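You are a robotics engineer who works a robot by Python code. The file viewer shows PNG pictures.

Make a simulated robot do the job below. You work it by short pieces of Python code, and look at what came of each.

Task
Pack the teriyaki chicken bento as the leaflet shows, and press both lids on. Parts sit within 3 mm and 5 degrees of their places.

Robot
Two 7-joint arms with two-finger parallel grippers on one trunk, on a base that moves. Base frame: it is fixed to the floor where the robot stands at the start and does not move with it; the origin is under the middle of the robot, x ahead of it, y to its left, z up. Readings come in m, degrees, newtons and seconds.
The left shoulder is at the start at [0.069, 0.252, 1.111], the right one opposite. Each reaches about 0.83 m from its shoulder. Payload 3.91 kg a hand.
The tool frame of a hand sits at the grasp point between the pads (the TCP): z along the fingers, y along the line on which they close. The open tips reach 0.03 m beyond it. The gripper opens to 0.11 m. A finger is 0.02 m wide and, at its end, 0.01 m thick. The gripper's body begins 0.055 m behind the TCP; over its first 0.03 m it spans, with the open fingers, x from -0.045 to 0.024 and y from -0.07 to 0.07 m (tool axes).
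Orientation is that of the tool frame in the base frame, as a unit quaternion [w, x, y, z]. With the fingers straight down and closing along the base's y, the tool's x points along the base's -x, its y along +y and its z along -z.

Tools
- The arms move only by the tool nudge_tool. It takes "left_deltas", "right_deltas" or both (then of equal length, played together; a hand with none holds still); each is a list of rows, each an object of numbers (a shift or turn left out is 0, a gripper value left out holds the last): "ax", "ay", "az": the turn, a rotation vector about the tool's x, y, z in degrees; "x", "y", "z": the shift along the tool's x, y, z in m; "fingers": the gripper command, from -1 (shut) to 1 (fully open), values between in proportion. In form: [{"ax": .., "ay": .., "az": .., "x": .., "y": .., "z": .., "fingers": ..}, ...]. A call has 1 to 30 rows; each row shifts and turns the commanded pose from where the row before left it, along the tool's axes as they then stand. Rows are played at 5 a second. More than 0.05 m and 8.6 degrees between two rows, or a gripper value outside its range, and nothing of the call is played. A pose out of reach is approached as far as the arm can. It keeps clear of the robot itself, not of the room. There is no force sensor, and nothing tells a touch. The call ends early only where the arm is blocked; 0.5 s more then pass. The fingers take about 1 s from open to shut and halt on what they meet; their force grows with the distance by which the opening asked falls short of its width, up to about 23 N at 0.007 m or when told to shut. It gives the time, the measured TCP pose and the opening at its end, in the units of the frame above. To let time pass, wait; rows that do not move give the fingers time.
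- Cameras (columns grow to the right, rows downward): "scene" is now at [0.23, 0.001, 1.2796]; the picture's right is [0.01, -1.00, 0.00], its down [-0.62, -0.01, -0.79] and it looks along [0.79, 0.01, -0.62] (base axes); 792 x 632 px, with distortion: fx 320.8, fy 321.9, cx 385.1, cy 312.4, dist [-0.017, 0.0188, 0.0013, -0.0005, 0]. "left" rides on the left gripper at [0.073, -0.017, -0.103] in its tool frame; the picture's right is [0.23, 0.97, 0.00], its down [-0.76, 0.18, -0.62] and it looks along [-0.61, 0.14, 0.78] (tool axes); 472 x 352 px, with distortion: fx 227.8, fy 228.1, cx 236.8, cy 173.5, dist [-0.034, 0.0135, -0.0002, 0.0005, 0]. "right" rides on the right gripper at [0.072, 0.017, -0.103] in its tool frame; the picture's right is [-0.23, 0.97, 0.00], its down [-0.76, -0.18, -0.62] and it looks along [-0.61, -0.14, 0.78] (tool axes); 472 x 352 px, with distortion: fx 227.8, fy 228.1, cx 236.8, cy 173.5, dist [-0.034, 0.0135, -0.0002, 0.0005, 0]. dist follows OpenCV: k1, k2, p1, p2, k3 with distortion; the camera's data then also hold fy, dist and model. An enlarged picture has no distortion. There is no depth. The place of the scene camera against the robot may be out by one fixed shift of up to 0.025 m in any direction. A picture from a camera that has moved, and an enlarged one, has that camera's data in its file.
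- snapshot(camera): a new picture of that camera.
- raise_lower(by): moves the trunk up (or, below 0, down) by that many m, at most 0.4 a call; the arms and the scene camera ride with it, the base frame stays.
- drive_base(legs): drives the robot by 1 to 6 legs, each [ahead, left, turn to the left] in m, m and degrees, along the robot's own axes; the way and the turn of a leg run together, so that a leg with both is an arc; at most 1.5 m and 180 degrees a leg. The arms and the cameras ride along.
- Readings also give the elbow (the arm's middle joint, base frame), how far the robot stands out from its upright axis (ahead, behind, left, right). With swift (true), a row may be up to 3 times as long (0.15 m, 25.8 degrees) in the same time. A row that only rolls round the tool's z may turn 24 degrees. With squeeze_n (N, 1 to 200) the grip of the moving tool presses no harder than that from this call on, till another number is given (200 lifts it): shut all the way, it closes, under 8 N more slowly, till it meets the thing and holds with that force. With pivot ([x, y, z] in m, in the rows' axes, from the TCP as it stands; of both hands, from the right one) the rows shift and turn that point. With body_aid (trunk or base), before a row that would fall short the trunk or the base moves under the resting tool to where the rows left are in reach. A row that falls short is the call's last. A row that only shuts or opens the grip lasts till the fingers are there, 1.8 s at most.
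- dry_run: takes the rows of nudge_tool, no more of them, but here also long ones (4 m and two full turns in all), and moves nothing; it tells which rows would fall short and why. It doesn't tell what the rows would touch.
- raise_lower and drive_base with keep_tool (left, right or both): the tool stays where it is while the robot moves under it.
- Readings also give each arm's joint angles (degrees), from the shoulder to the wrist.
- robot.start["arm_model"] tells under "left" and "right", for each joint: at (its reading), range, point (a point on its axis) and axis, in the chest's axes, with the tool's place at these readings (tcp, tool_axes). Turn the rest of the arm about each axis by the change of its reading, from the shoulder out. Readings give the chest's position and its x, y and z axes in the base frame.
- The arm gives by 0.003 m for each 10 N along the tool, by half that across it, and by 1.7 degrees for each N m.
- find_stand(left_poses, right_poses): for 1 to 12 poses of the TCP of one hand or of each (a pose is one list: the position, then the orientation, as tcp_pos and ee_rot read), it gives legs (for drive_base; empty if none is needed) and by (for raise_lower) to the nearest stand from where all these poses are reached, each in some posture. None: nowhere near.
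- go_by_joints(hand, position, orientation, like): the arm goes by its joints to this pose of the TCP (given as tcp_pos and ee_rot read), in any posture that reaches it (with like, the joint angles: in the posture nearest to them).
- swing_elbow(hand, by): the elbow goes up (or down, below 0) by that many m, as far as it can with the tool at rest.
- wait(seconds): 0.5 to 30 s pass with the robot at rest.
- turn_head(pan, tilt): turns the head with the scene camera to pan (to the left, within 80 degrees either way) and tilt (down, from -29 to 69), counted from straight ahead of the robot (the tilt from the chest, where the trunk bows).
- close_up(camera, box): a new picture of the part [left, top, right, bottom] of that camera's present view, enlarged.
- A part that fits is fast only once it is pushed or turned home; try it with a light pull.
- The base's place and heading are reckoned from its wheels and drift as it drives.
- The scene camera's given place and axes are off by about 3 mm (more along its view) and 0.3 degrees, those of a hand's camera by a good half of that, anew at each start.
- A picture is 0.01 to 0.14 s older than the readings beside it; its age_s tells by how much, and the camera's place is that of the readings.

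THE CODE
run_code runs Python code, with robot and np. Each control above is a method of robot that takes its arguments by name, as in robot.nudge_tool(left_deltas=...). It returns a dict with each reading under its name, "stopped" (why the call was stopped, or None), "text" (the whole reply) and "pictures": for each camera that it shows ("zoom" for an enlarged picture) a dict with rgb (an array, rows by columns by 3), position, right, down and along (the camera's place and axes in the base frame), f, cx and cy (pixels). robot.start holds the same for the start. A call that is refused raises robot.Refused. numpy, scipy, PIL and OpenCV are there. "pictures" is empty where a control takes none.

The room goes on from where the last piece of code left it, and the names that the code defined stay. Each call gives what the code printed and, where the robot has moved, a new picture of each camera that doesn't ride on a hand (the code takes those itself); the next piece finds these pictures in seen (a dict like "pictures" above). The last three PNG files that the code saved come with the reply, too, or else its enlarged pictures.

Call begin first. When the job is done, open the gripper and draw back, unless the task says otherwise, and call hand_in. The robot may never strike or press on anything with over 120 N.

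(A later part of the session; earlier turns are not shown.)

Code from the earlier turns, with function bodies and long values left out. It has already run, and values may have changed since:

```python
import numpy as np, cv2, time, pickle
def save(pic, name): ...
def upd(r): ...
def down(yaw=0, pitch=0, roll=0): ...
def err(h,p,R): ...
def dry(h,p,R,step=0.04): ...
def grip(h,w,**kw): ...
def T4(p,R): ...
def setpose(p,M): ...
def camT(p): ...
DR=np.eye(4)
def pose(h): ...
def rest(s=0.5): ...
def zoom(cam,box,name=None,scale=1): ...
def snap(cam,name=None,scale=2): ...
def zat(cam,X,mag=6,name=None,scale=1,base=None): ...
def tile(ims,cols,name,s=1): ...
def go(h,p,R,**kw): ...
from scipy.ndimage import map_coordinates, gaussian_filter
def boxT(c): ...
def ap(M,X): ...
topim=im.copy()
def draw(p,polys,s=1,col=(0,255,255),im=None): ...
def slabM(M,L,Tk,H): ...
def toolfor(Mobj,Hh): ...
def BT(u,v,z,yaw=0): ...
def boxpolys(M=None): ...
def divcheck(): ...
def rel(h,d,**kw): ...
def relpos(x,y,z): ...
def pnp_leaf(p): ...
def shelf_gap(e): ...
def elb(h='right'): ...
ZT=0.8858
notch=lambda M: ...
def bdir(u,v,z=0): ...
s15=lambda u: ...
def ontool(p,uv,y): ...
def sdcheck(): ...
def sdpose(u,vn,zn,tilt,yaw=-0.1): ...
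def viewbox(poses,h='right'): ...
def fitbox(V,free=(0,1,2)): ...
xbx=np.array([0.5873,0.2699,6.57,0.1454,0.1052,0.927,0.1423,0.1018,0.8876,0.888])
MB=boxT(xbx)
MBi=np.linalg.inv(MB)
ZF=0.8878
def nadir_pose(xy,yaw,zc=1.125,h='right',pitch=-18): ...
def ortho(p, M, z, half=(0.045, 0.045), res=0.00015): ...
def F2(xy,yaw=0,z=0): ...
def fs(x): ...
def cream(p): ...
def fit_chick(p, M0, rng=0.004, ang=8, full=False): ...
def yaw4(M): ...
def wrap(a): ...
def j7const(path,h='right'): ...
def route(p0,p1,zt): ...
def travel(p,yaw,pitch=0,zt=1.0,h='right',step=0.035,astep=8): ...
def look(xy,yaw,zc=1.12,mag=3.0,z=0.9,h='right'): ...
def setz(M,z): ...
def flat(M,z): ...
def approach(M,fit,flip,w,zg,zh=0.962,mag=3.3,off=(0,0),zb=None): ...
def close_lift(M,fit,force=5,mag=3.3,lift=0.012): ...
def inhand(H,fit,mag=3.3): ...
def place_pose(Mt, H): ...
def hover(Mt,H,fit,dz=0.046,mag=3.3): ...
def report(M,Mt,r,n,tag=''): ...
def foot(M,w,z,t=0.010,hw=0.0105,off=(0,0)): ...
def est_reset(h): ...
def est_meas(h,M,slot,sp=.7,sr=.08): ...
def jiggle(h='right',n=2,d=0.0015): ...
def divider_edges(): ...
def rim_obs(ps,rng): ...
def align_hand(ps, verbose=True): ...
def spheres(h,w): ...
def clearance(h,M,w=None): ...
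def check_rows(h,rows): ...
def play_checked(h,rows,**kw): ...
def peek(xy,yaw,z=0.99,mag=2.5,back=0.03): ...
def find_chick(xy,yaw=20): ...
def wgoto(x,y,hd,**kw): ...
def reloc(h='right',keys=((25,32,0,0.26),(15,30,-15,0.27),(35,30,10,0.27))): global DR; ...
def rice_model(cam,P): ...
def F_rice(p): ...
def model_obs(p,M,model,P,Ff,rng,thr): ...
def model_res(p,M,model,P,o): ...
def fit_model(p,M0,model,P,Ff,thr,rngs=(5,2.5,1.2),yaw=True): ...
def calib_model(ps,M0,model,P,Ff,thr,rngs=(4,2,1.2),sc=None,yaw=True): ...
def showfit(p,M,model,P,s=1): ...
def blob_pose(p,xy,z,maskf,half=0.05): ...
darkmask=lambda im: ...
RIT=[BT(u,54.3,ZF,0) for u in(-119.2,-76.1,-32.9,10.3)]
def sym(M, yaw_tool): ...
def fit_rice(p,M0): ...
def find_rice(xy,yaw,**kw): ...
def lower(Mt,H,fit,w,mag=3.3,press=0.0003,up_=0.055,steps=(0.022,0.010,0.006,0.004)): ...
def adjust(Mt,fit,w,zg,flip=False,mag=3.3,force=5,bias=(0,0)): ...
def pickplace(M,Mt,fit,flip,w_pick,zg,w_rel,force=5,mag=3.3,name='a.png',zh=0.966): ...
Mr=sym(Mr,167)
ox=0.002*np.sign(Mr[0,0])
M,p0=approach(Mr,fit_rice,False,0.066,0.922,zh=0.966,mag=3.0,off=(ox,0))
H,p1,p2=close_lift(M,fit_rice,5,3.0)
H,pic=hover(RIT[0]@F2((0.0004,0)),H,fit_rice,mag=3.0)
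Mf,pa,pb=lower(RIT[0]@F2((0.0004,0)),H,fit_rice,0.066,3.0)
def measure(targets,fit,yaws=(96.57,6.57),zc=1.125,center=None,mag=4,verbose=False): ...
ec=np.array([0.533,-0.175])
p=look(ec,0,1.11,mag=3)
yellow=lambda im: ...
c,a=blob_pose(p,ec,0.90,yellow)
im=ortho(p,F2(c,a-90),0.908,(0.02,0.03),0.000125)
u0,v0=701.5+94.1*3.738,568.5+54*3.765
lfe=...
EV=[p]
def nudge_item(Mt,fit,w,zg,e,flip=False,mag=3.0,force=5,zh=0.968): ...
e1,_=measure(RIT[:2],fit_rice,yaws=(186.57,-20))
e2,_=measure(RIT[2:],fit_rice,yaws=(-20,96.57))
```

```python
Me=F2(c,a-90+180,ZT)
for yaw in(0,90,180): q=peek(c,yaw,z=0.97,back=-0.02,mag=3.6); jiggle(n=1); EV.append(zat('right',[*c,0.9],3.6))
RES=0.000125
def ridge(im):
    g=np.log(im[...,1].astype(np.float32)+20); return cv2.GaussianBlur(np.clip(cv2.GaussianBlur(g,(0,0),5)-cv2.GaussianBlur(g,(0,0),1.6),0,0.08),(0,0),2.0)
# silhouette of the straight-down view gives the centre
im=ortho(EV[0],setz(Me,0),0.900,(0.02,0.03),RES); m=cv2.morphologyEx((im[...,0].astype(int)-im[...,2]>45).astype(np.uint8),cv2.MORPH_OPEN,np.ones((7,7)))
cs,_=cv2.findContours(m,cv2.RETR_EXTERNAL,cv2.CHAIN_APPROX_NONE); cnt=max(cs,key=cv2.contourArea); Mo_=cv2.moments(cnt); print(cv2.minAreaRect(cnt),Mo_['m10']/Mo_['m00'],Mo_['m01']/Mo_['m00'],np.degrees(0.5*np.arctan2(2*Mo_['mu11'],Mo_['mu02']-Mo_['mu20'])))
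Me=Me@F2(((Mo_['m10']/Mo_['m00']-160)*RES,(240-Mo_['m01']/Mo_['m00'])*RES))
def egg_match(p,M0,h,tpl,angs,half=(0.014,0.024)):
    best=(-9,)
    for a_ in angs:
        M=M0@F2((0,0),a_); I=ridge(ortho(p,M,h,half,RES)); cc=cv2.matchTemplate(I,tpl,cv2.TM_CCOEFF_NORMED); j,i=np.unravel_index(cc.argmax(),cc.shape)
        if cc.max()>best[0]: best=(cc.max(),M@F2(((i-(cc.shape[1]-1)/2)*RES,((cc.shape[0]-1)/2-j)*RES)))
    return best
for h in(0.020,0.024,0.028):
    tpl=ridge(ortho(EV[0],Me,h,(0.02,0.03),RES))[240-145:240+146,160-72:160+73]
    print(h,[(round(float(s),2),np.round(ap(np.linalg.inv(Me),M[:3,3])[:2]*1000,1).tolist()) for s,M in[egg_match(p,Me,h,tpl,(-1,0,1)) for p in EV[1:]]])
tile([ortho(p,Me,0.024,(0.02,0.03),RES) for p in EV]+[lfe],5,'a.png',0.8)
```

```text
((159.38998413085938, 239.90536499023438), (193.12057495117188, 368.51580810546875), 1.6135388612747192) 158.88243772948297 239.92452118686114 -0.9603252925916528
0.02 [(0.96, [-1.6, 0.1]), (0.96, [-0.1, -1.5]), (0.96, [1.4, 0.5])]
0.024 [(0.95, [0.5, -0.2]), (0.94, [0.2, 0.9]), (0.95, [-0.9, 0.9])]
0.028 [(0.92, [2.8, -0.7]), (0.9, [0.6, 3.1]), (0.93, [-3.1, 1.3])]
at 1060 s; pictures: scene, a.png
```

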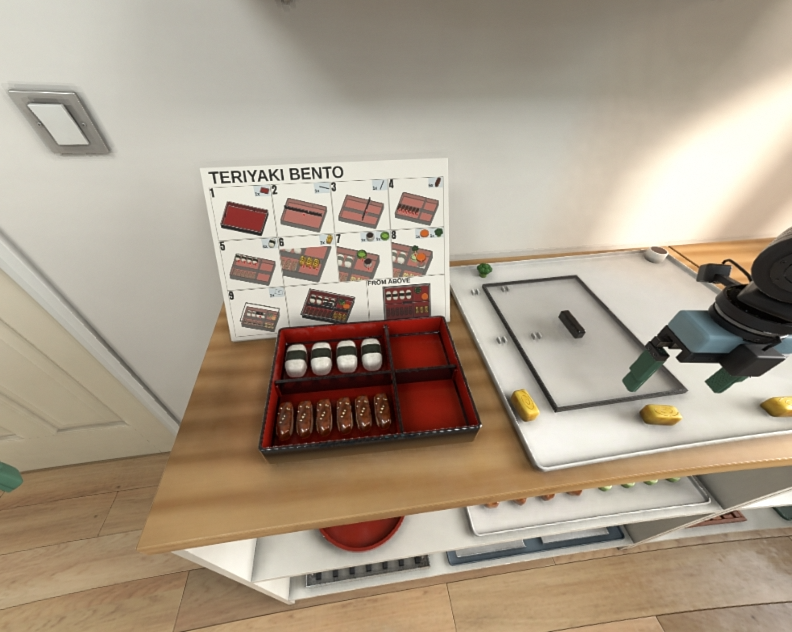

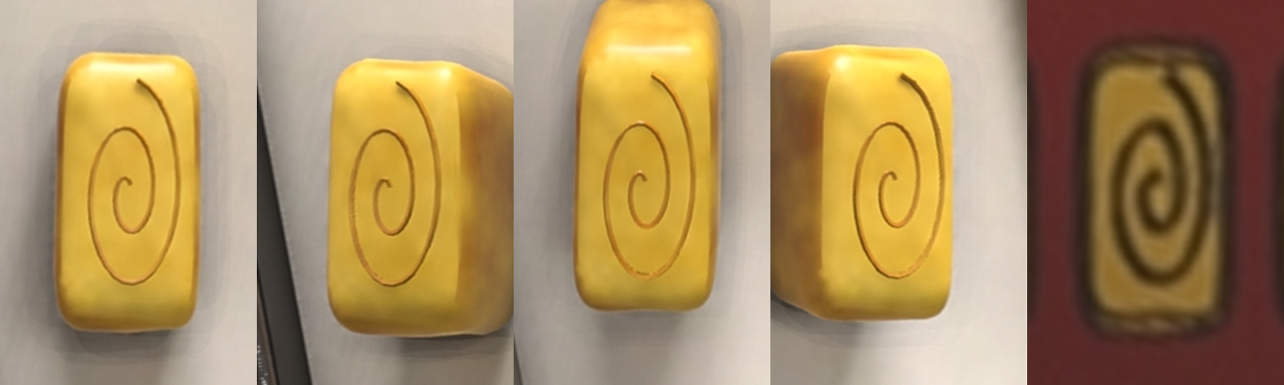

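```python
Me=Me@F2((0,0),-1.0); HE=0.0227
ETPL=ridge(ortho(EV[0],Me,HE,(0.02,0.03),RES))[240-145:240+146,160-72:160+73].copy()
def fit_egg(p,M0,angs=np.arange(-6,6.1,2)):
    s,M=egg_match(p,M0,HE,ETPL,angs); s,M=egg_match(p,M,HE,ETPL,np.arange(-1.5,1.51,0.5),(0.0105,0.0195)); return M,float(1-s)*2,1
for p in EV: M,r,n=fit_egg(p,Me@F2((.002,-.002),3)); print(np.round(ap(np.linalg.inv(Me),M[:3,3])*1000,1),round(wrap(yaw4(M)-yaw4(Me)),1),round(r,2))
def find_egg(xy,yaw,**kw):
    grip('right',0.11); p=peek(xy,yaw,**kw); c,a=blob_pose(p,xy,0.90,yellow); best=None
    for da in(-90,90):
        s,M=egg_match(p,F2(c,a+da,ZT),HE,ETPL,np.arange(-20,21,4),(0.022,0.03))
        if best is None or s>best[0]: best=(s,M)
    M,r,n=fit_egg(p,best[1]); print('egg',M[:2,3],round(yaw4(M),1),round(r,2),'J7 const',round(j7const([np.array([*M[:2,3],0.95])]))); return M,p
E1,p1=find_egg((0.545,0.027),90,back=0.02); E3,p3=find_egg((0.553,-0.36),20,back=0.02); elb()
tile([draw(p1,foot(E1,0.054,0.892)),draw(EV[0],foot(Me,0.054,0.892)),draw(p3,foot(E3,0.054,0.892))],3,'a.png'); print(yaw4(Me))
EGT=[BT(u,-54.2,ZF,0) for u in(62.9,94.1,125.3)]; print([round(j7const([np.array([.56,-.05,1.]),t[:3,3]+[0,0,.05]])) for t in EGT])
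```

```text
[0. 0. 0.] 0.0 0.01
[-0.2 -0.2  0. ] 1.0 0.09
[0.1 0.1 0. ] 0.5 0.09
[-0.2  0.8  0. ] 0.5 0.09
egg [0.5477 0.0261] -76.3 0.09 J7 const 72
egg [ 0.5523 -0.3677] 4.1 0.17 J7 const 0
  elbow [ 0.261 -0.338  1.201] shelf gap 0.516 [92.3, 96.5, -76.6, 87.0, 92.2, -85.1, -17.0]
177.8665735861014
[89, 87, 84]
at 1069 s; pictures: scene, a.png
```

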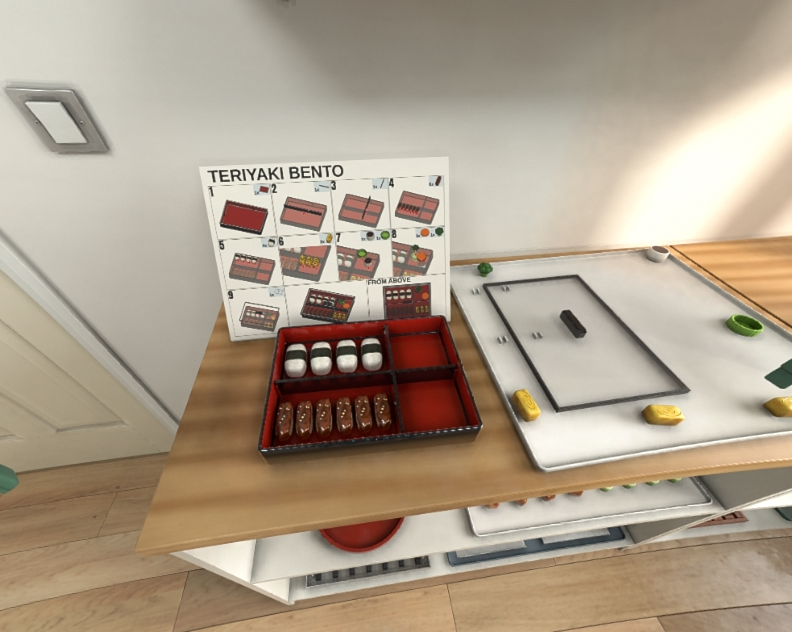

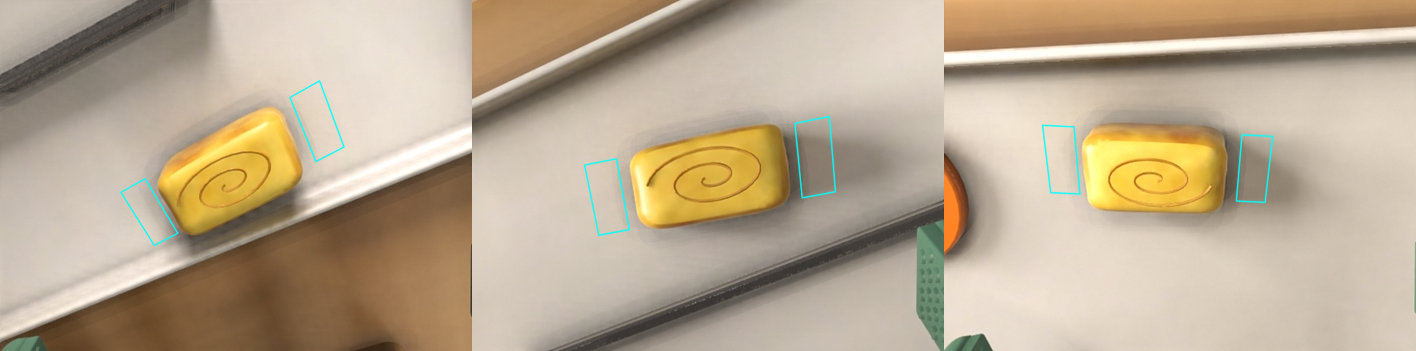

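```python
def pickplace(M,Mt,fit,flip,w_pick,zg,w_rel,force=5,mag=3.3,name='a.png',zh=0.966,off=(0,0)):
    M,p0=approach(M,fit,flip,w_pick,zg,zh=zh,mag=mag,off=off); H,p1,p2=close_lift(M,fit,force,mag)
    H,pic=hover(Mt,H,fit,mag=mag); Mf,pa,pb=lower(Mt,H,fit,w_rel,mag); tile([p2,pa,pb],3,name,0.7); return Mf
pickplace(Me,EGT[0],fit_egg,False,0.054,0.921,0.054,mag=3.5); elb()
print(E1[:2,0])
pickplace(E1,EGT[1],fit_egg,False,0.054,0.9215,0.054,mag=3.5,name='b.png',off=(0.002*np.sign(-E1[1,0]),0)); elb()
print(j7const([EGT[2][:3,3]+[0,0,.04]]),j7const([EGT[2][:3,3]+[0,0,.11]]))
```

```text
hover [ 0.5335 -0.1745] 178.4 0.06 1
 low [ 0.4 -0.3 35. ] 0.0 0.25 1 [81.7, 93.0, -77.3, 117.8, 83.7, -75.1, 39.4]
 closed 0.0453 [ 0.3  0.1 35. ] 0.0 0.26 1
 held 0.0453 [ 0.3  0.1 35. ] 0.0 0.17 1
 held 0.0453 [ 0.2 -0.  35. ] 0.5 0.24 1
  settled right [0.5406 0.2017 0.9685] [ 0.   0.3 -0.3] [-0.39 -0.07 -0.07] open 0.0453
 held 0.0453 [ 0.2 -0.  35. ] 1.0 0.25 1
  released du,dv [-0.4  0.2] dyaw -0.5 rms 0.22 1 open 0.054
  after du,dv [-0.3  0. ] dyaw -0.5 rms 0.16 1 open 0.054
  elbow [ 0.515 -0.107  1.137] shelf gap 0.34 [98.0, 33.7, -79.7, 113.5, 81.8, -96.9, -6.6]
[ 0.2363 -0.9717]
 hover [0.5481 0.0262] -76.3 0.27 1
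 low [-2.  -0.4 35.6] 0.1 0.37 1 [88.7, 63.7, -80.0, 122.7, 76.6, -87.3, -33.2]
 closed 0.0452 [-2.   0.  35.6] 0.1 0.36 1
 held 0.0452 [-2.   0.  35.6] 0.1 0.37 1
 held 0.0452 [-1.9  0.  35.6] 0.6 0.3 1
  settled right [0.5446 0.1686 0.9694] [0.1 0.3 0. ] [-0.31  0.17 -0.19] open 0.0452
 held 0.0452 [-1.9  0.  35.6] 0.6 0.23 1
  released du,dv [-0.4  0. ] dyaw -0.5 rms 0.17 1 open 0.0541
  after du,dv [0.4 0.4] dyaw 0.0 rms 0.12 1 open 0.0541
  elbow [ 0.504 -0.137  1.136] shelf gap 0.35 [97.5, 39.2, -79.2, 116.5, 82.0, -96.7, -9.3]
83.6860719409481 85.14989893471173
at 1123 s; pictures: scene, a.png, b.png
```

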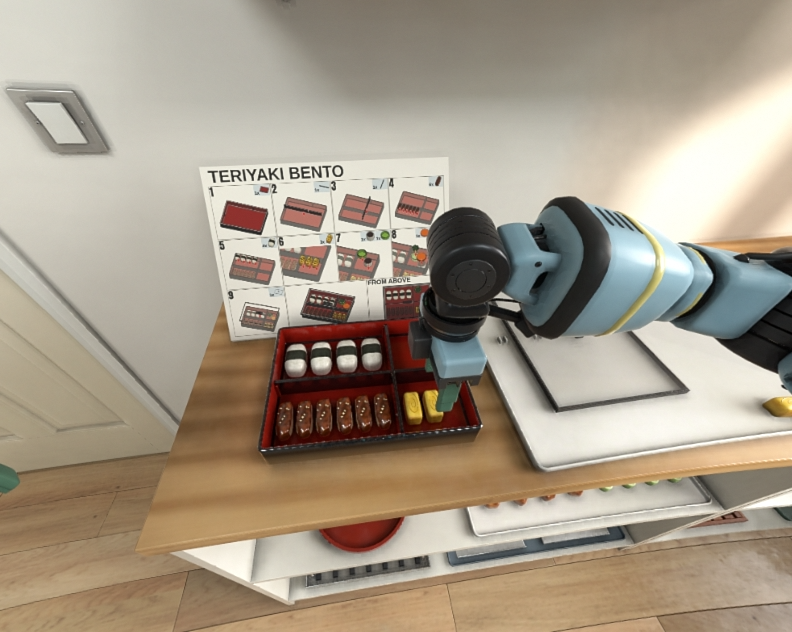

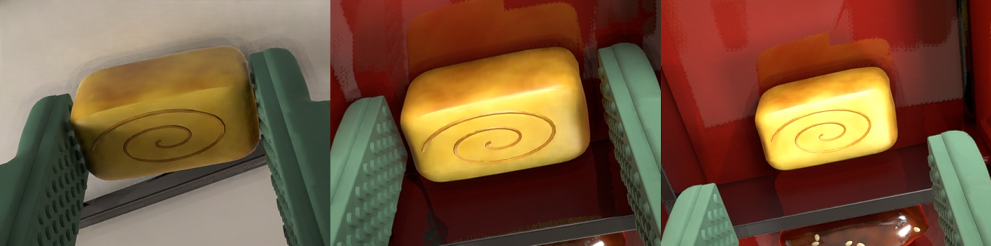

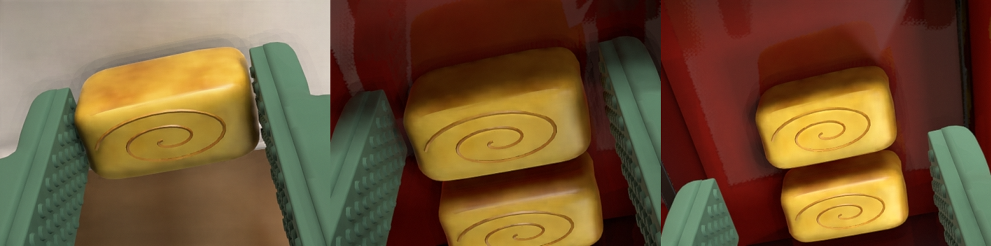

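```python
pt=EGT[2][:3,3]+[0,0,0.082]; travel(pt,-83.43); elb(); t=dry('right',pt-[0,0,.048],down(-83.43),step=0.01); print(t,err('right',pt,down(-83.43)))
if 'every row' in t:
    pickplace(E3,EGT[2],fit_egg,True,0.054,0.921,0.054,mag=3.5); elb()
```

```text
elbow [ 0.487 -0.16   1.117] shelf gap 0.377 [91.4, 43.4, -73.3, 118.4, 79.3, -99.3, 167.5]
every row is in reach (array([-0.1815,  0.2028, -0.4031]), array([0.0414, 0.047 , 0.0025]))
 hover [ 0.5514 -0.3678] 4.6 0.26 1
 low [-0.6 -0.  35.2] -179.9 0.3 1 [79.6, 97.7, -78.1, 86.0, 95.6, -71.5, -4.9]
 closed 0.0452 [-0.6  0.5 35.2] -179.9 0.29 1
 held 0.0452 [-0.6  0.5 35.2] -179.9 0.37 1
 held 0.0452 [-0.4  0.5 35.2] -179.9 0.18 1
  settled right [0.5472 0.1398 0.969 ] [-0.1  0.2  0. ] [ 0.04 -0.16 -0.13] open 0.0452
 held 0.0452 [-0.6  0.5 35.2] 179.6 0.16 1
  released du,dv [ 0.6 -0.1] dyaw 0.5 rms 0.13 1 open 0.0539
  after du,dv [-0.5  0.5] dyaw 0.0 rms 0.1 1 open 0.0539
  elbow [ 0.485 -0.159  1.12 ] shelf gap 0.376 [92.2, 43.2, -72.6, 118.5, 80.2, -100.3, 167.6]
at 1158 s; pictures: scene, a.png
```

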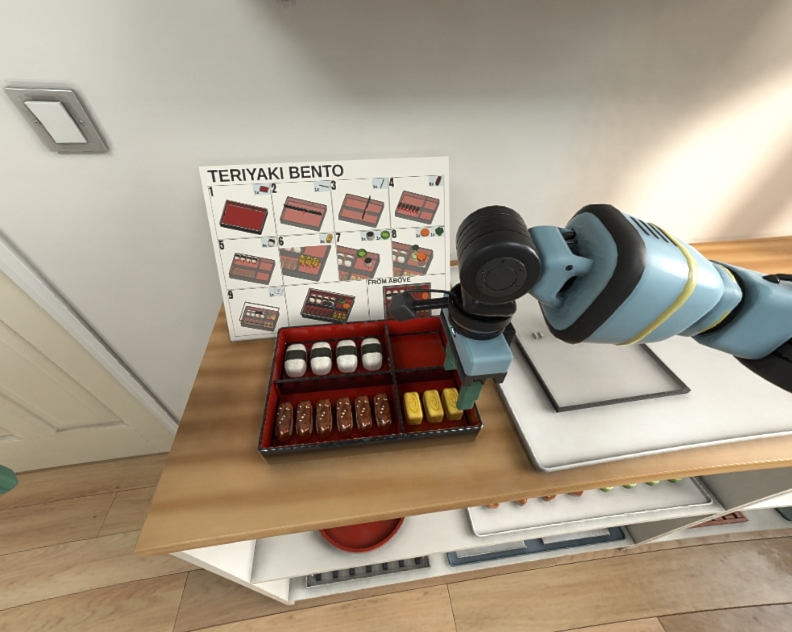

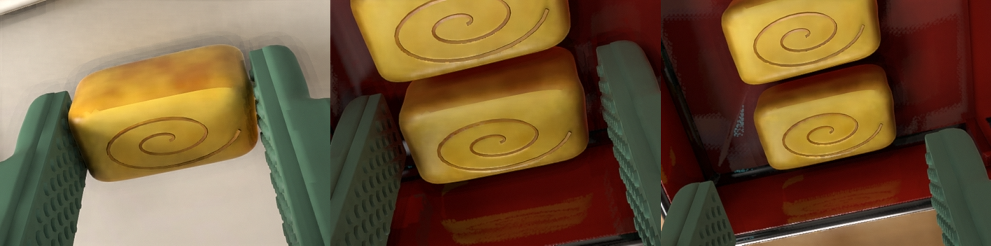

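```python
grip('right',0.11); ee,_=measure(EGT,fit_egg,yaws=(-20,60,150)); print(np.round(ee,1))
oc=np.array([0.578,-0.455]); OV=[]
for yaw,back in((-90,-0.03),(-30,-0.03),(30,0.0)):
    try: peek(oc,yaw,z=0.965,back=back); jiggle(n=1); OV.append(zat('right',[*oc,0.892],3.6))
    except RuntimeError as ex:
        if 'stopped' in str(ex): raise
        print(yaw,str(ex)[:100])
tile(OV,3,'a.png'); elb()
```

```text
yaw -20 edge pts 73 [0.6 0.5 0. ] r0.07 | [0.7 0.4 0. ] r0.07 | [-0.5  0.8 -0.5] r0.12
 yaw 60 edge pts 103 [-0.3  0.  -0.5] r0.09 | [-0.1 -0.1  0. ] r0.07 | [-1.3  0.2 -1. ] r0.16
 yaw 150 edge pts 109 [ 0.2  0.1 -0.5] r0.08 | [0.5 0.1 0. ] r0.07 | [-0.6  0.5 -1. ] r0.11
[[ 0.2  0.2 -0.3]
 [ 0.4  0.1  0. ]
 [-0.8  0.5 -0.8]]
  elbow [ 0.298 -0.329  1.195] shelf gap 0.485 [92.5, 89.4, -81.3, 58.7, 94.6, -82.4, -49.0]
at 1192 s; pictures: scene, a.png
```

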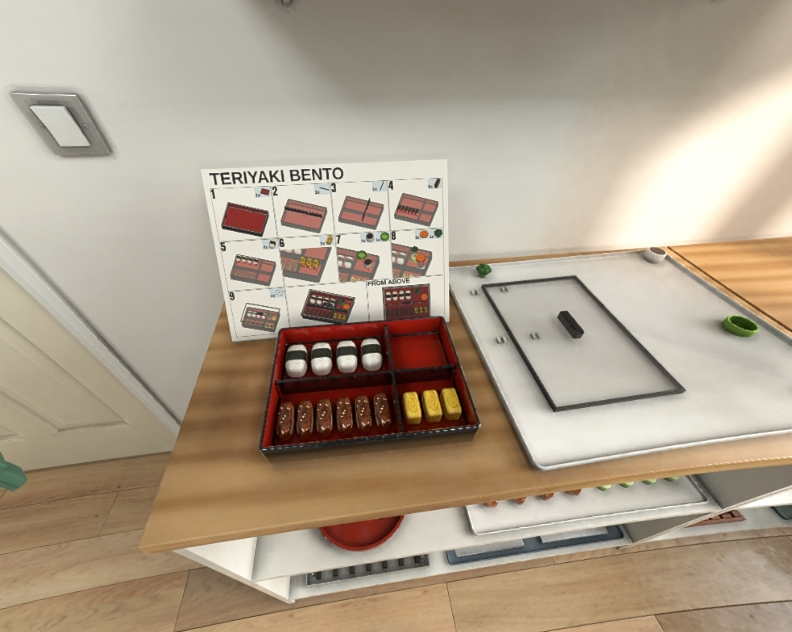

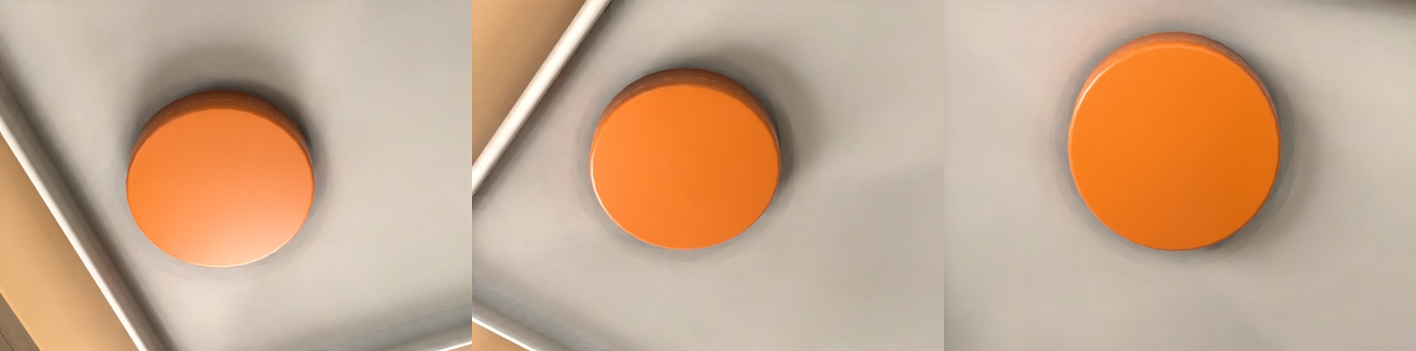

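```python
def cyl_model(cam,P):
    rb,rt,h=P; az=np.arctan2(cam[1],cam[0]); out=[]
    for d in np.radians(np.linspace(-60,60,13)):
        n=np.array([np.cos(az+d),np.sin(az+d),0]); out.append((n*rb,(-n[1],n[0],0),n))
    for d in np.radians(np.linspace(95,265,21)):
        n=np.array([np.cos(az+d),np.sin(az+d),0]); out.append((n*rt+[0,0,h],(-n[1],n[0],0),n))
    return [np.array(x,float) for x in zip(*out)]
def chroma(p): im=gaussian_filter(p['rgb'].astype(float),(0.8,0.8,0))+3; return im/im.sum(2,keepdims=True)
def F_orange(p): return np.minimum(np.linalg.norm(chroma(p)-[0.60,0.30,0.10],axis=2),0.2)*5
orange=lambda im:(im[...,0].astype(int)-im[...,2]>90)&(im[...,1]<0.62*im[...,0])&(im[...,1]>0.3*im[...,0])
c,a=blob_pose(OV[2],oc,0.893,orange); print(c)
MO,OL=calib_model(OV,F2(c,0,ZT),cyl_model,np.array([.0228,.0228,.008]),F_orange,0.05,yaw=False); print(MO[:2,3])
tile([showfit(q,MO,cyl_model,OL) for q in OV],3,'a.png',0.7)
grip('right',0.11); travel(relpos(0.42,-0.30,1.03),20,zt=1.02); elb()
wgoto(0.125,-0.11,12); wgoto(0.125,-0.11,46); wgoto(0.163,-0.11,46)
r=upd(robot.turn_head(pan=-25,tilt=42)); rest(); elb()
```

```text
[ 0.5728 -0.4578]
calib [0.0219 0.0225 0.0088] view shifts [ 0.6  0.2  0.1 -0.6  0.1 -0.2  0.  -0.7 -0.5] res 0.24 [23, 32, 29]
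[ 0.5732 -0.457 ]
  elbow [ 0.428 -0.247  1.186] shelf gap 0.374 [102.9, 62.5, -78.8, 119.1, 89.8, -96.4, 48.3]
base [0.1279, -0.1153, 11.3] None
base [0.12, -0.1108, 45.0] None
base [0.1607, -0.1179, 44.6] None
  elbow [ 0.704 -0.326  1.187] shelf gap 0.239 [102.9, 62.5, -78.7, 119.1, 89.9, -96.4, 48.2]
at 1206 s; pictures: scene, a.png
```

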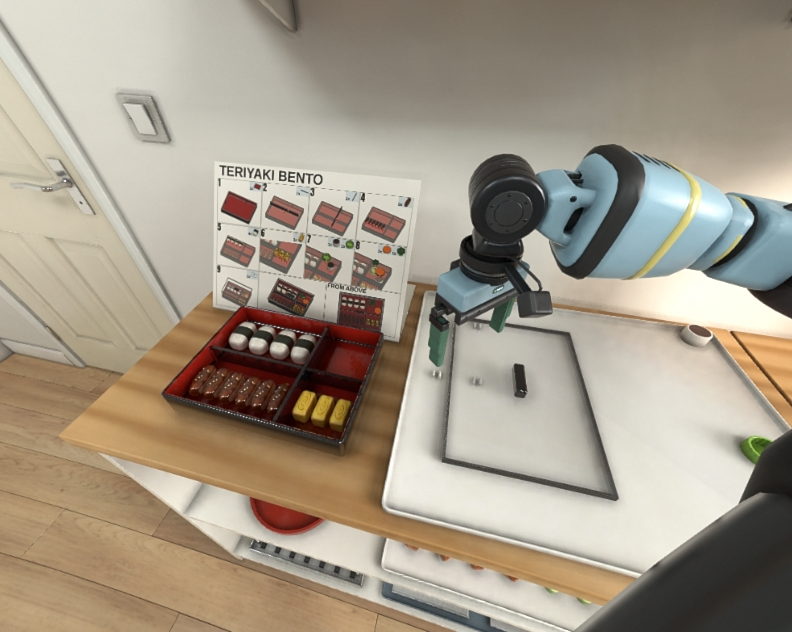

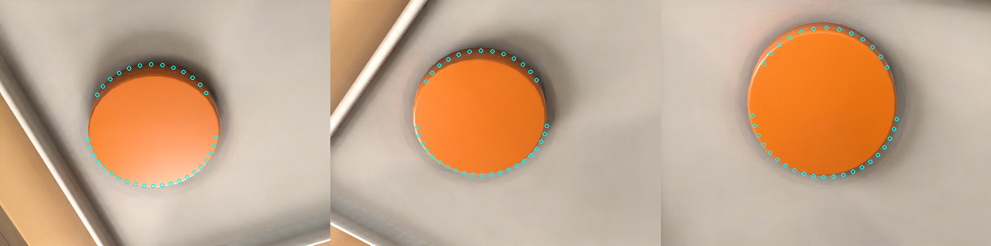

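```python
def F_orange(p): c=chroma(p); return -np.minimum(c[...,0]-c[...,2],0.35)*4
MO,OL=calib_model(OV,MO,cyl_model,np.array([.0228,.0228,.008]),F_orange,0.05,yaw=False); print(MO[:2,3])
go('right',(0.62,0.12,1.05),down(45),quiet=True)
reloc(keys=((40,32,0,0.30),(30,30,-10,0.30),(45,30,10,0.32),(35,28,0,0.33)))
go('right',(0.60,0.18,1.04),down(35),quiet=True)
VB=viewbox([(90,50,1.02,0),(60,30,1.02,60),(70,0,1.02,110),(100,40,1.02,-40),(90,-30,1.02,160)]); x1=fitbox(VB); elb()
```

```text
calib [0.0232 0.023  0.0073] view shifts [ 0.3 -0.1  0.1 -0.2  0.1 -0.3 -0.   0.   0. ] res 0.12 [34, 34, 33]
[ 0.5734 -0.4578]
(40, 32, 0, 0.3) 124 0.05 [-3.3  5.9  1. ] [0.09 0.08 0.89] elbow gap 0.21
(30, 30, -10, 0.3) 124 0.05 [-3.5  4.9 -0.4] [-0.05  0.02  0.89] elbow gap 0.2
(45, 30, 10, 0.32) 138 0.05 [-3.4  5.9 -0.7] [-0.01 -0.02  0.87] elbow gap 0.21
(35, 28, 0, 0.33) 143 0.05 [-3.3  5.1 -0.4] [0.   0.05 0.98] elbow gap 0.2
mean [-3.39  5.43 -0.13] [0.007 0.033 0.905] DR [ 0.0007 -0.0045  0.      0.      0.      0.0286]
DRY: right hand would fall short: row 7, 8, 9, 10, 11, 12, 13, 14, 15, 16, 17, 18, 19, 20, 21 (row 7: joint 3, 7 at its end (1 is at the shoulder); short by 0.002 m and 4.0 degrees; another posture of the arm reaches the last pose; with body_aid the robot looks for a place from which the rows are in reach)
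box [0.5873 0.2688 6.6378 0.1454 0.1052 0.927  0.1423 0.1018 0.8876 0.888 ] 915 0.36 shift uv [ 1.06 -0.1 ] 0.068
  elbow [ 0.688 -0.125  1.16 ] shelf gap 0.265 [100.8, 28.2, -75.6, 88.1, 81.9, -99.9, 137.9]
at 1228 s; pictures: scene, c.png
```

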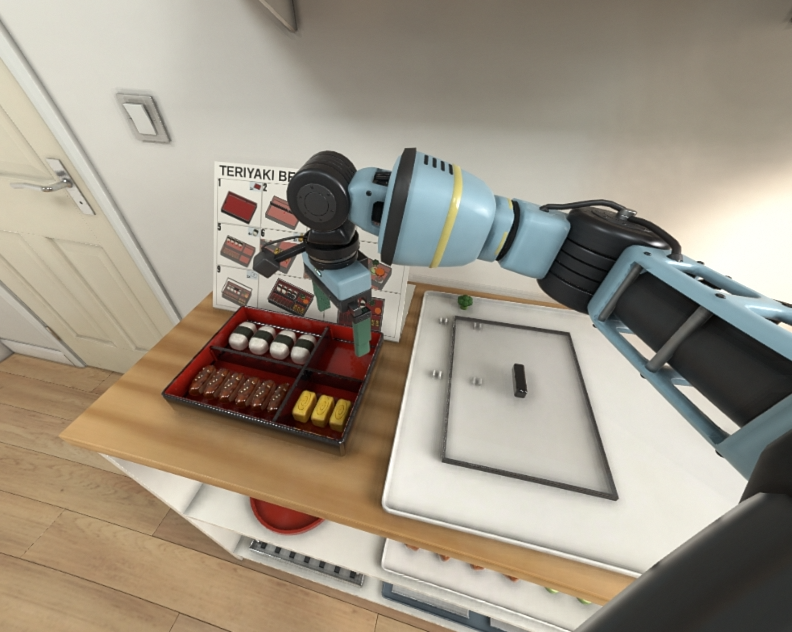

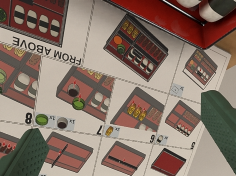

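```python
def rebase(x1,k=1.0):
    # keep the box model fixed and move the drift estimate instead
    global DR
    x=xbx.copy(); x[:3]+=k*(x1[:3]-xbx[:3]); DR=MB@np.linalg.inv(boxT(x))@DR
rebase(x1,0.8)
def views(xy,specs,mag=3.6,z0=0.897):
    V=[]
    for yaw,back,z in specs:
        try: peek(xy,yaw,z=z,back=back); jiggle(n=1); V.append(zat('right',[*xy,z0],mag))
        except RuntimeError as ex:
            if 'stopped' in str(ex): raise
            print(yaw,str(ex)[:100])
    return V
gc=np.array([0.722,-0.445]); GV=views(gc,[(-60,-0.03,0.97),(30,0.03,0.97),(120,-0.02,0.97)]); elb()
sc0=np.array([0.955,-0.425]); SV=views(sc0,[(-40,-0.04,0.985),(8,-0.04,0.985),(60,-0.04,0.985),(8,-0.005,0.985)]); elb()
tile(GV+SV,4,'a.png',0.8)
```

```text
elbow [ 0.459 -0.578  1.24 ] shelf gap 0.353 [96.4, 128.6, -93.5, 111.2, 92.6, -74.6, -91.8]
  elbow [ 0.646 -0.46   1.194] shelf gap 0.252 [86.0, 89.6, -71.2, 55.1, 93.0, -86.2, 3.8]
at 1266 s; pictures: scene, a.png
```

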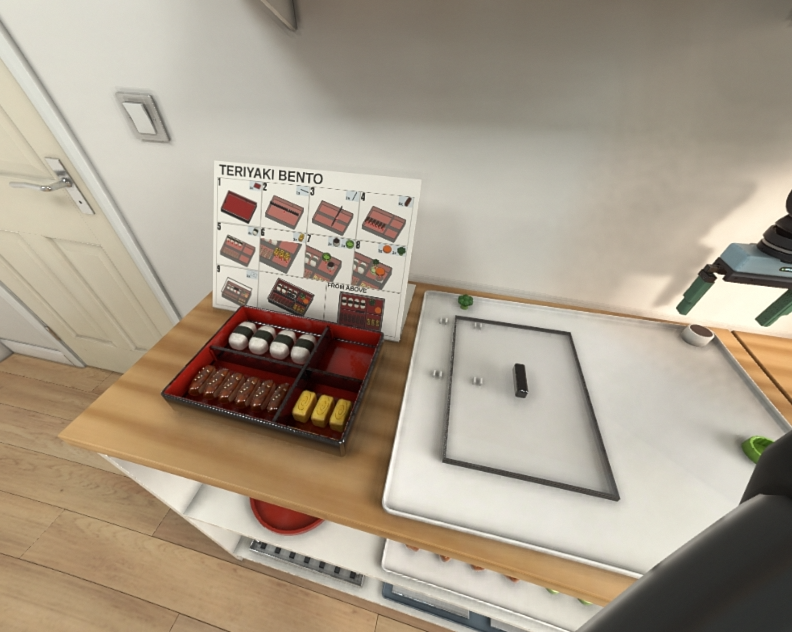

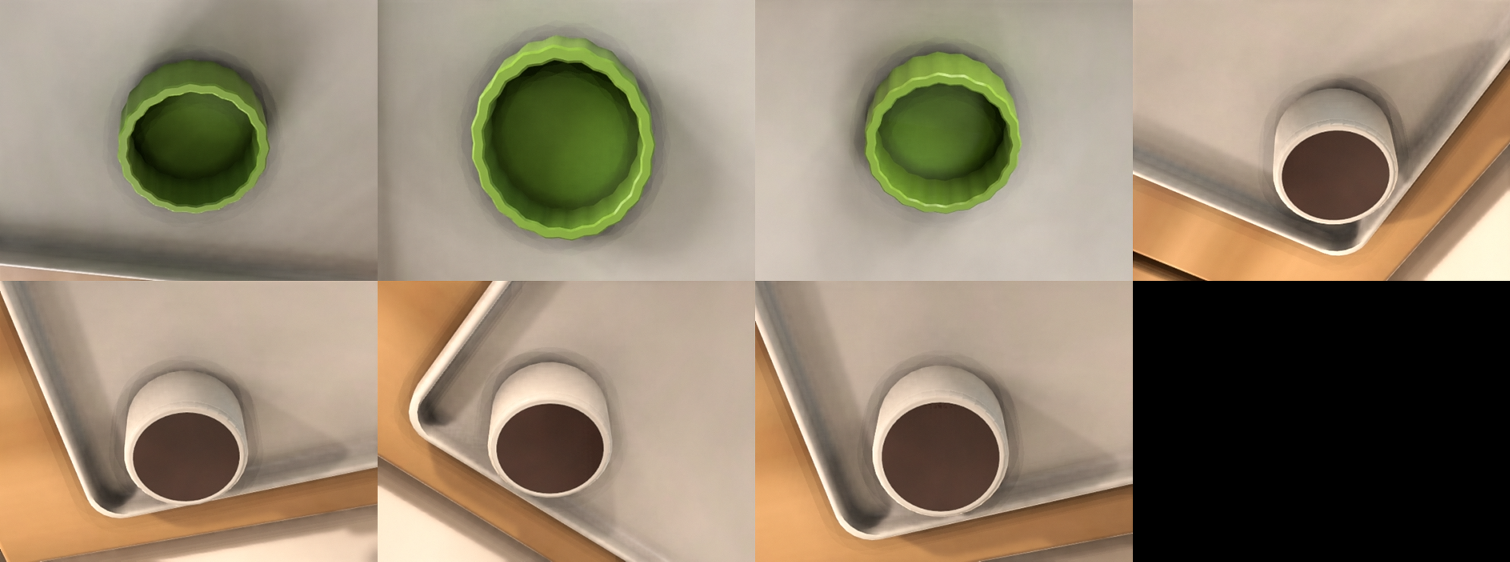

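```python
def F_green(p): c=chroma(p); return -np.clip(c[...,1]-np.maximum(c[...,0],c[...,2])*0.5-c[...,2]*0.5,-0.05,0.22)*5
greenm=lambda im:(im[...,1].astype(int)-im[...,2]>30)&(im[...,1]>im[...,0])
c,a=blob_pose(GV[1],gc,0.895,greenm); MG,GC=calib_model(GV,F2(c,0,ZT),cyl_model,np.array([.022,.0225,.016]),F_green,0.05,yaw=False); print(MG[:2,3])
def disc_model(cam,P):
    r,h=P; out=[((r*np.cos(t),r*np.sin(t),h),(-np.sin(t),np.cos(t),0),(np.cos(t),np.sin(t),0)) for t in np.linspace(0,2*np.pi,41)[:-1]]
    return [np.array(x,float) for x in zip(*out)]
def F_lum(p): return gaussian_filter(np.log(p['rgb'][...,1].astype(float)+25),0.8)
brown=lambda im:(im[...,1]<90)&(im[...,0]<130)&(im[...,0]>30)
c,a=blob_pose(SV[3],sc0,0.912,brown); MSa,SC=calib_model(SV,F2(c,0,ZT),disc_model,np.array([.0175,.026]),F_lum,0.08,rngs=(5,3,1.5),yaw=False); print(MSa[:2,3])
def fit_sauce(p,M0): return fit_model(p,M0,disc_model,SC,F_lum,0.08,rngs=(4,2,1.0),yaw=False)
def fit_green(p,M0): return fit_model(p,M0,cyl_model,GC,F_green,0.05,rngs=(4,2,1.2),yaw=False)
def circ(M,r,h): return ap(M,[(r*np.cos(t),r*np.sin(t),h) for t in np.linspace(0,2*np.pi,60)])
Ms,_,_=fit_sauce(SV[3],MSa)
tile([showfit(GV[0],fit_green(GV[0],MG)[0],cyl_model,GC,1.5),draw(SV[3],[circ(Ms,0.020,0),circ(Ms,0.020,SC[1]),circ(Ms,SC[0],SC[1])],1.5)],2,'a.png')
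```

```text
calib [0.0223 0.0226 0.0161] view shifts [ 0.5 -0.2 -0.  -0.  -0.   0.2 -0.2  0.2  0.1] res 0.2 [34, 34, 34]
[ 0.7227 -0.4454]
calib [0.0171 0.0247] view shifts [ 0.3 -0.1  0.2 -0.1 -0.1 -0.  -0.1 -0.  -0.1 -0.1  0.2 -0. ] res 0.02 [40, 40, 40, 40]
[ 0.9609 -0.4267]
at 1266 s; pictures: a.png
```

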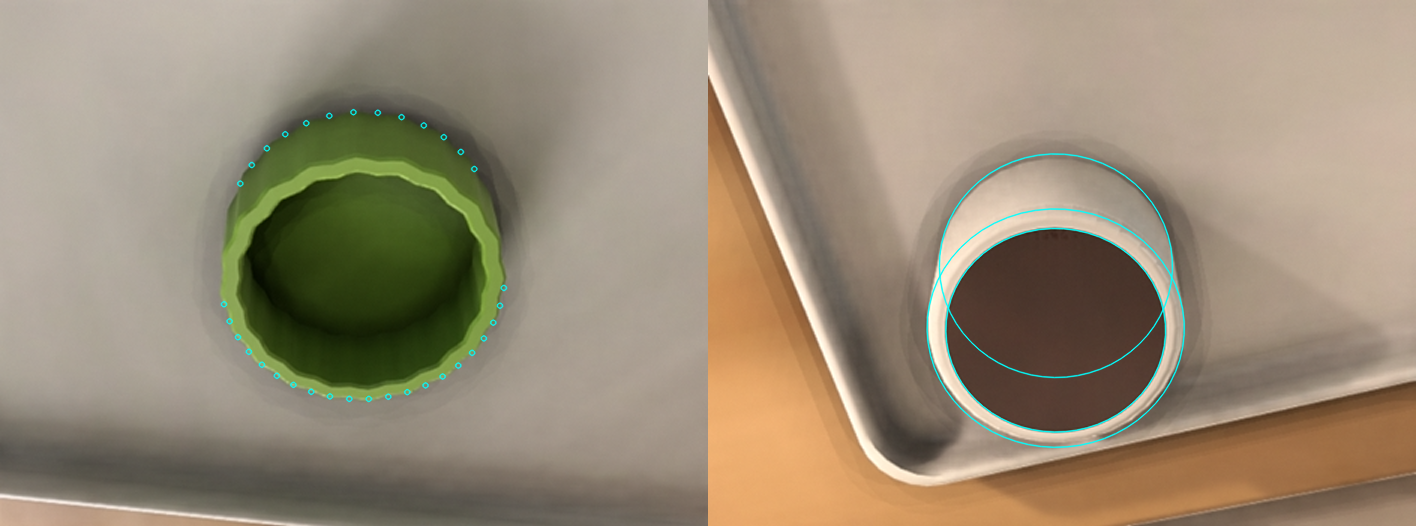

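```python
Mq=F2((0.975,-0.45),-82)
ims=[]
for z in(0.892,0.898):
    a_,b_=[ortho(p,Mq,z,(0.035,0.035),0.00022) for p in(SV[0],SV[2])]; ims.append(np.dstack([a_[...,2],b_[...,2],b_[...,2]]))
SAT=BT(117.3,31.6,ZF); GRT=BT(72.2,76.5,ZF)
def fingers_at(Mtool,w):
    out=[]
    for s in(1,-1):
        for t,z in((0.010,0.03),(0.0153,0.002)):
            out.append(ap(Mtool,[(-.0105,s*w/2,z),(.0105,s*w/2,z),(.0105,s*(w/2+t),z),(-.0105,s*(w/2+t),z),(-.0105,s*w/2,z)]))
    return out
Rs=down(53.57); Mtool=T4(SAT[:3,3]+[0,0,0.045]-Rs@[0.005,0,0],Rs)
for f in fingers_at(Mtool,0.045): q=ap(MBi,f)*1000; print(np.round([q[:,0].min(),q[:,0].max(),q[:,1].min(),q[:,1].max(),q[0,2]],1))
Rp=down(8); Mpick=T4(MSa[:3,3]+[0,0,0.045]-Rp@[0.005,0,0],Rp); print(clearance('right',Mpick,0.05),clearance('right',Mtool,0.045))
tile(ims+[draw(SV[3],fingers_at(Mpick,0.05)[::2])],3,'a.png')
```

```text
[ 83.8 106.    4.1  25.7 902.8]
[ 80.2 106.    0.2  25.7 930.8]
[121.3 143.5  44.3  65.9 902.8]
[121.3 147.1  44.3  69.8 930.8]
(np.float64(0.026001055227029397), 'wall') (np.float64(0.059260326416079166), 'leaflet')
at 1266 s; pictures: a.png
```

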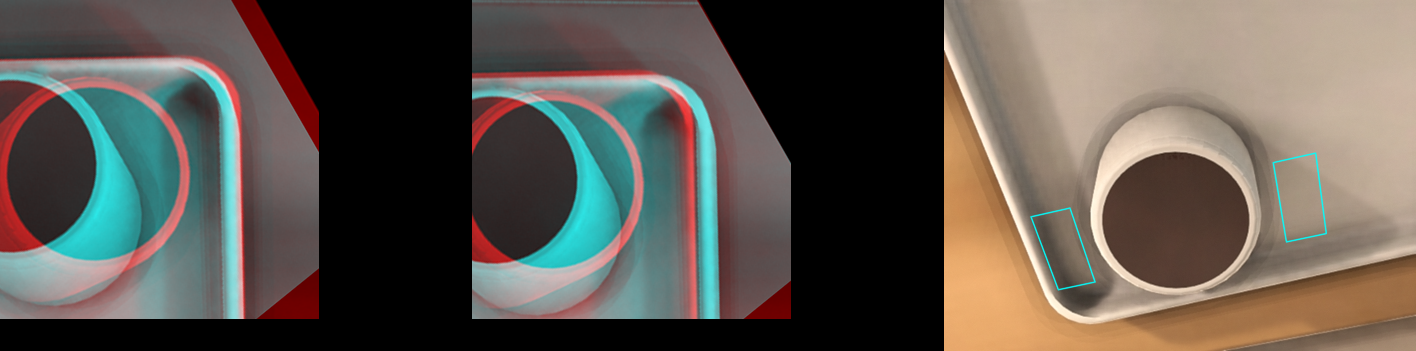

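```python
MSa=F2(MSa[:2,3],8,ZT); SAT=F2(BT(117.3,31.6,ZF)[:2,3],53.57,ZF)
M,p0=approach(MSa,fit_sauce,True,0.050,ZT+0.045,zh=0.966,mag=3.4,off=(0.005,0)); H,p1,p2=close_lift(M,fit_sauce,6,3.4)
rel('right',[-0.02,0,0.03],step=0.01,quiet=True)
H,pic=hover(SAT,H,fit_sauce,mag=3.4); elb()
w=zoom('right',[118,20,354,196]); wa,n=align_hand([w,zoom('right',[0,0,236,176]),zoom('right',[236,0,472,176])]); print('box edges say',np.round(MBi[:3,:3]@(wa[0]['position']-w['position'])*1000,1),n)
pp,RR=place_pose(SAT,H); ldm=slabM(BT(0,0,ZF),.287,.0046,.0334); ldt=[ap(MB,np.linspace((.045,s*.0023,ZF+.0334),(.1435,s*.0023,ZF+.0334),10)) for s in(1,-1)]
tile([p2,draw(w,boxpolys()+ldt+fingers_at(T4(pp,RR),0.045)[::2],1.5)],2,'a.png')
```

```text
hover [ 0.9608 -0.4272] 8.0 0.02 40
 low [ 4.4  0.5 44.8] 179.9 0.18 40 [79.2, 82.8, -70.6, 43.8, 95.7, -80.0, -1.7]
 closed 0.0376 [ 4.5  0.1 44.8] 179.9 0.15 40
 held 0.0376 [ 4.5  0.1 44.8] 179.9 0.16 40
 held 0.0376 [ 4.5  0.1 44.8] 179.9 0.14 40
  settled right [0.6351 0.1605 0.9787] [ 0.2 -0.1  0.1] [-0.07  0.38 -0.23] open 0.0376
  elbow [ 0.686 -0.143  1.124] shelf gap 0.301 [94.5, 30.5, -73.3, 92.0, 77.5, -99.0, 51.8]
box edges say [-0.   0.1 -0. ] 28
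at 1290 s; pictures: scene, a.png
```

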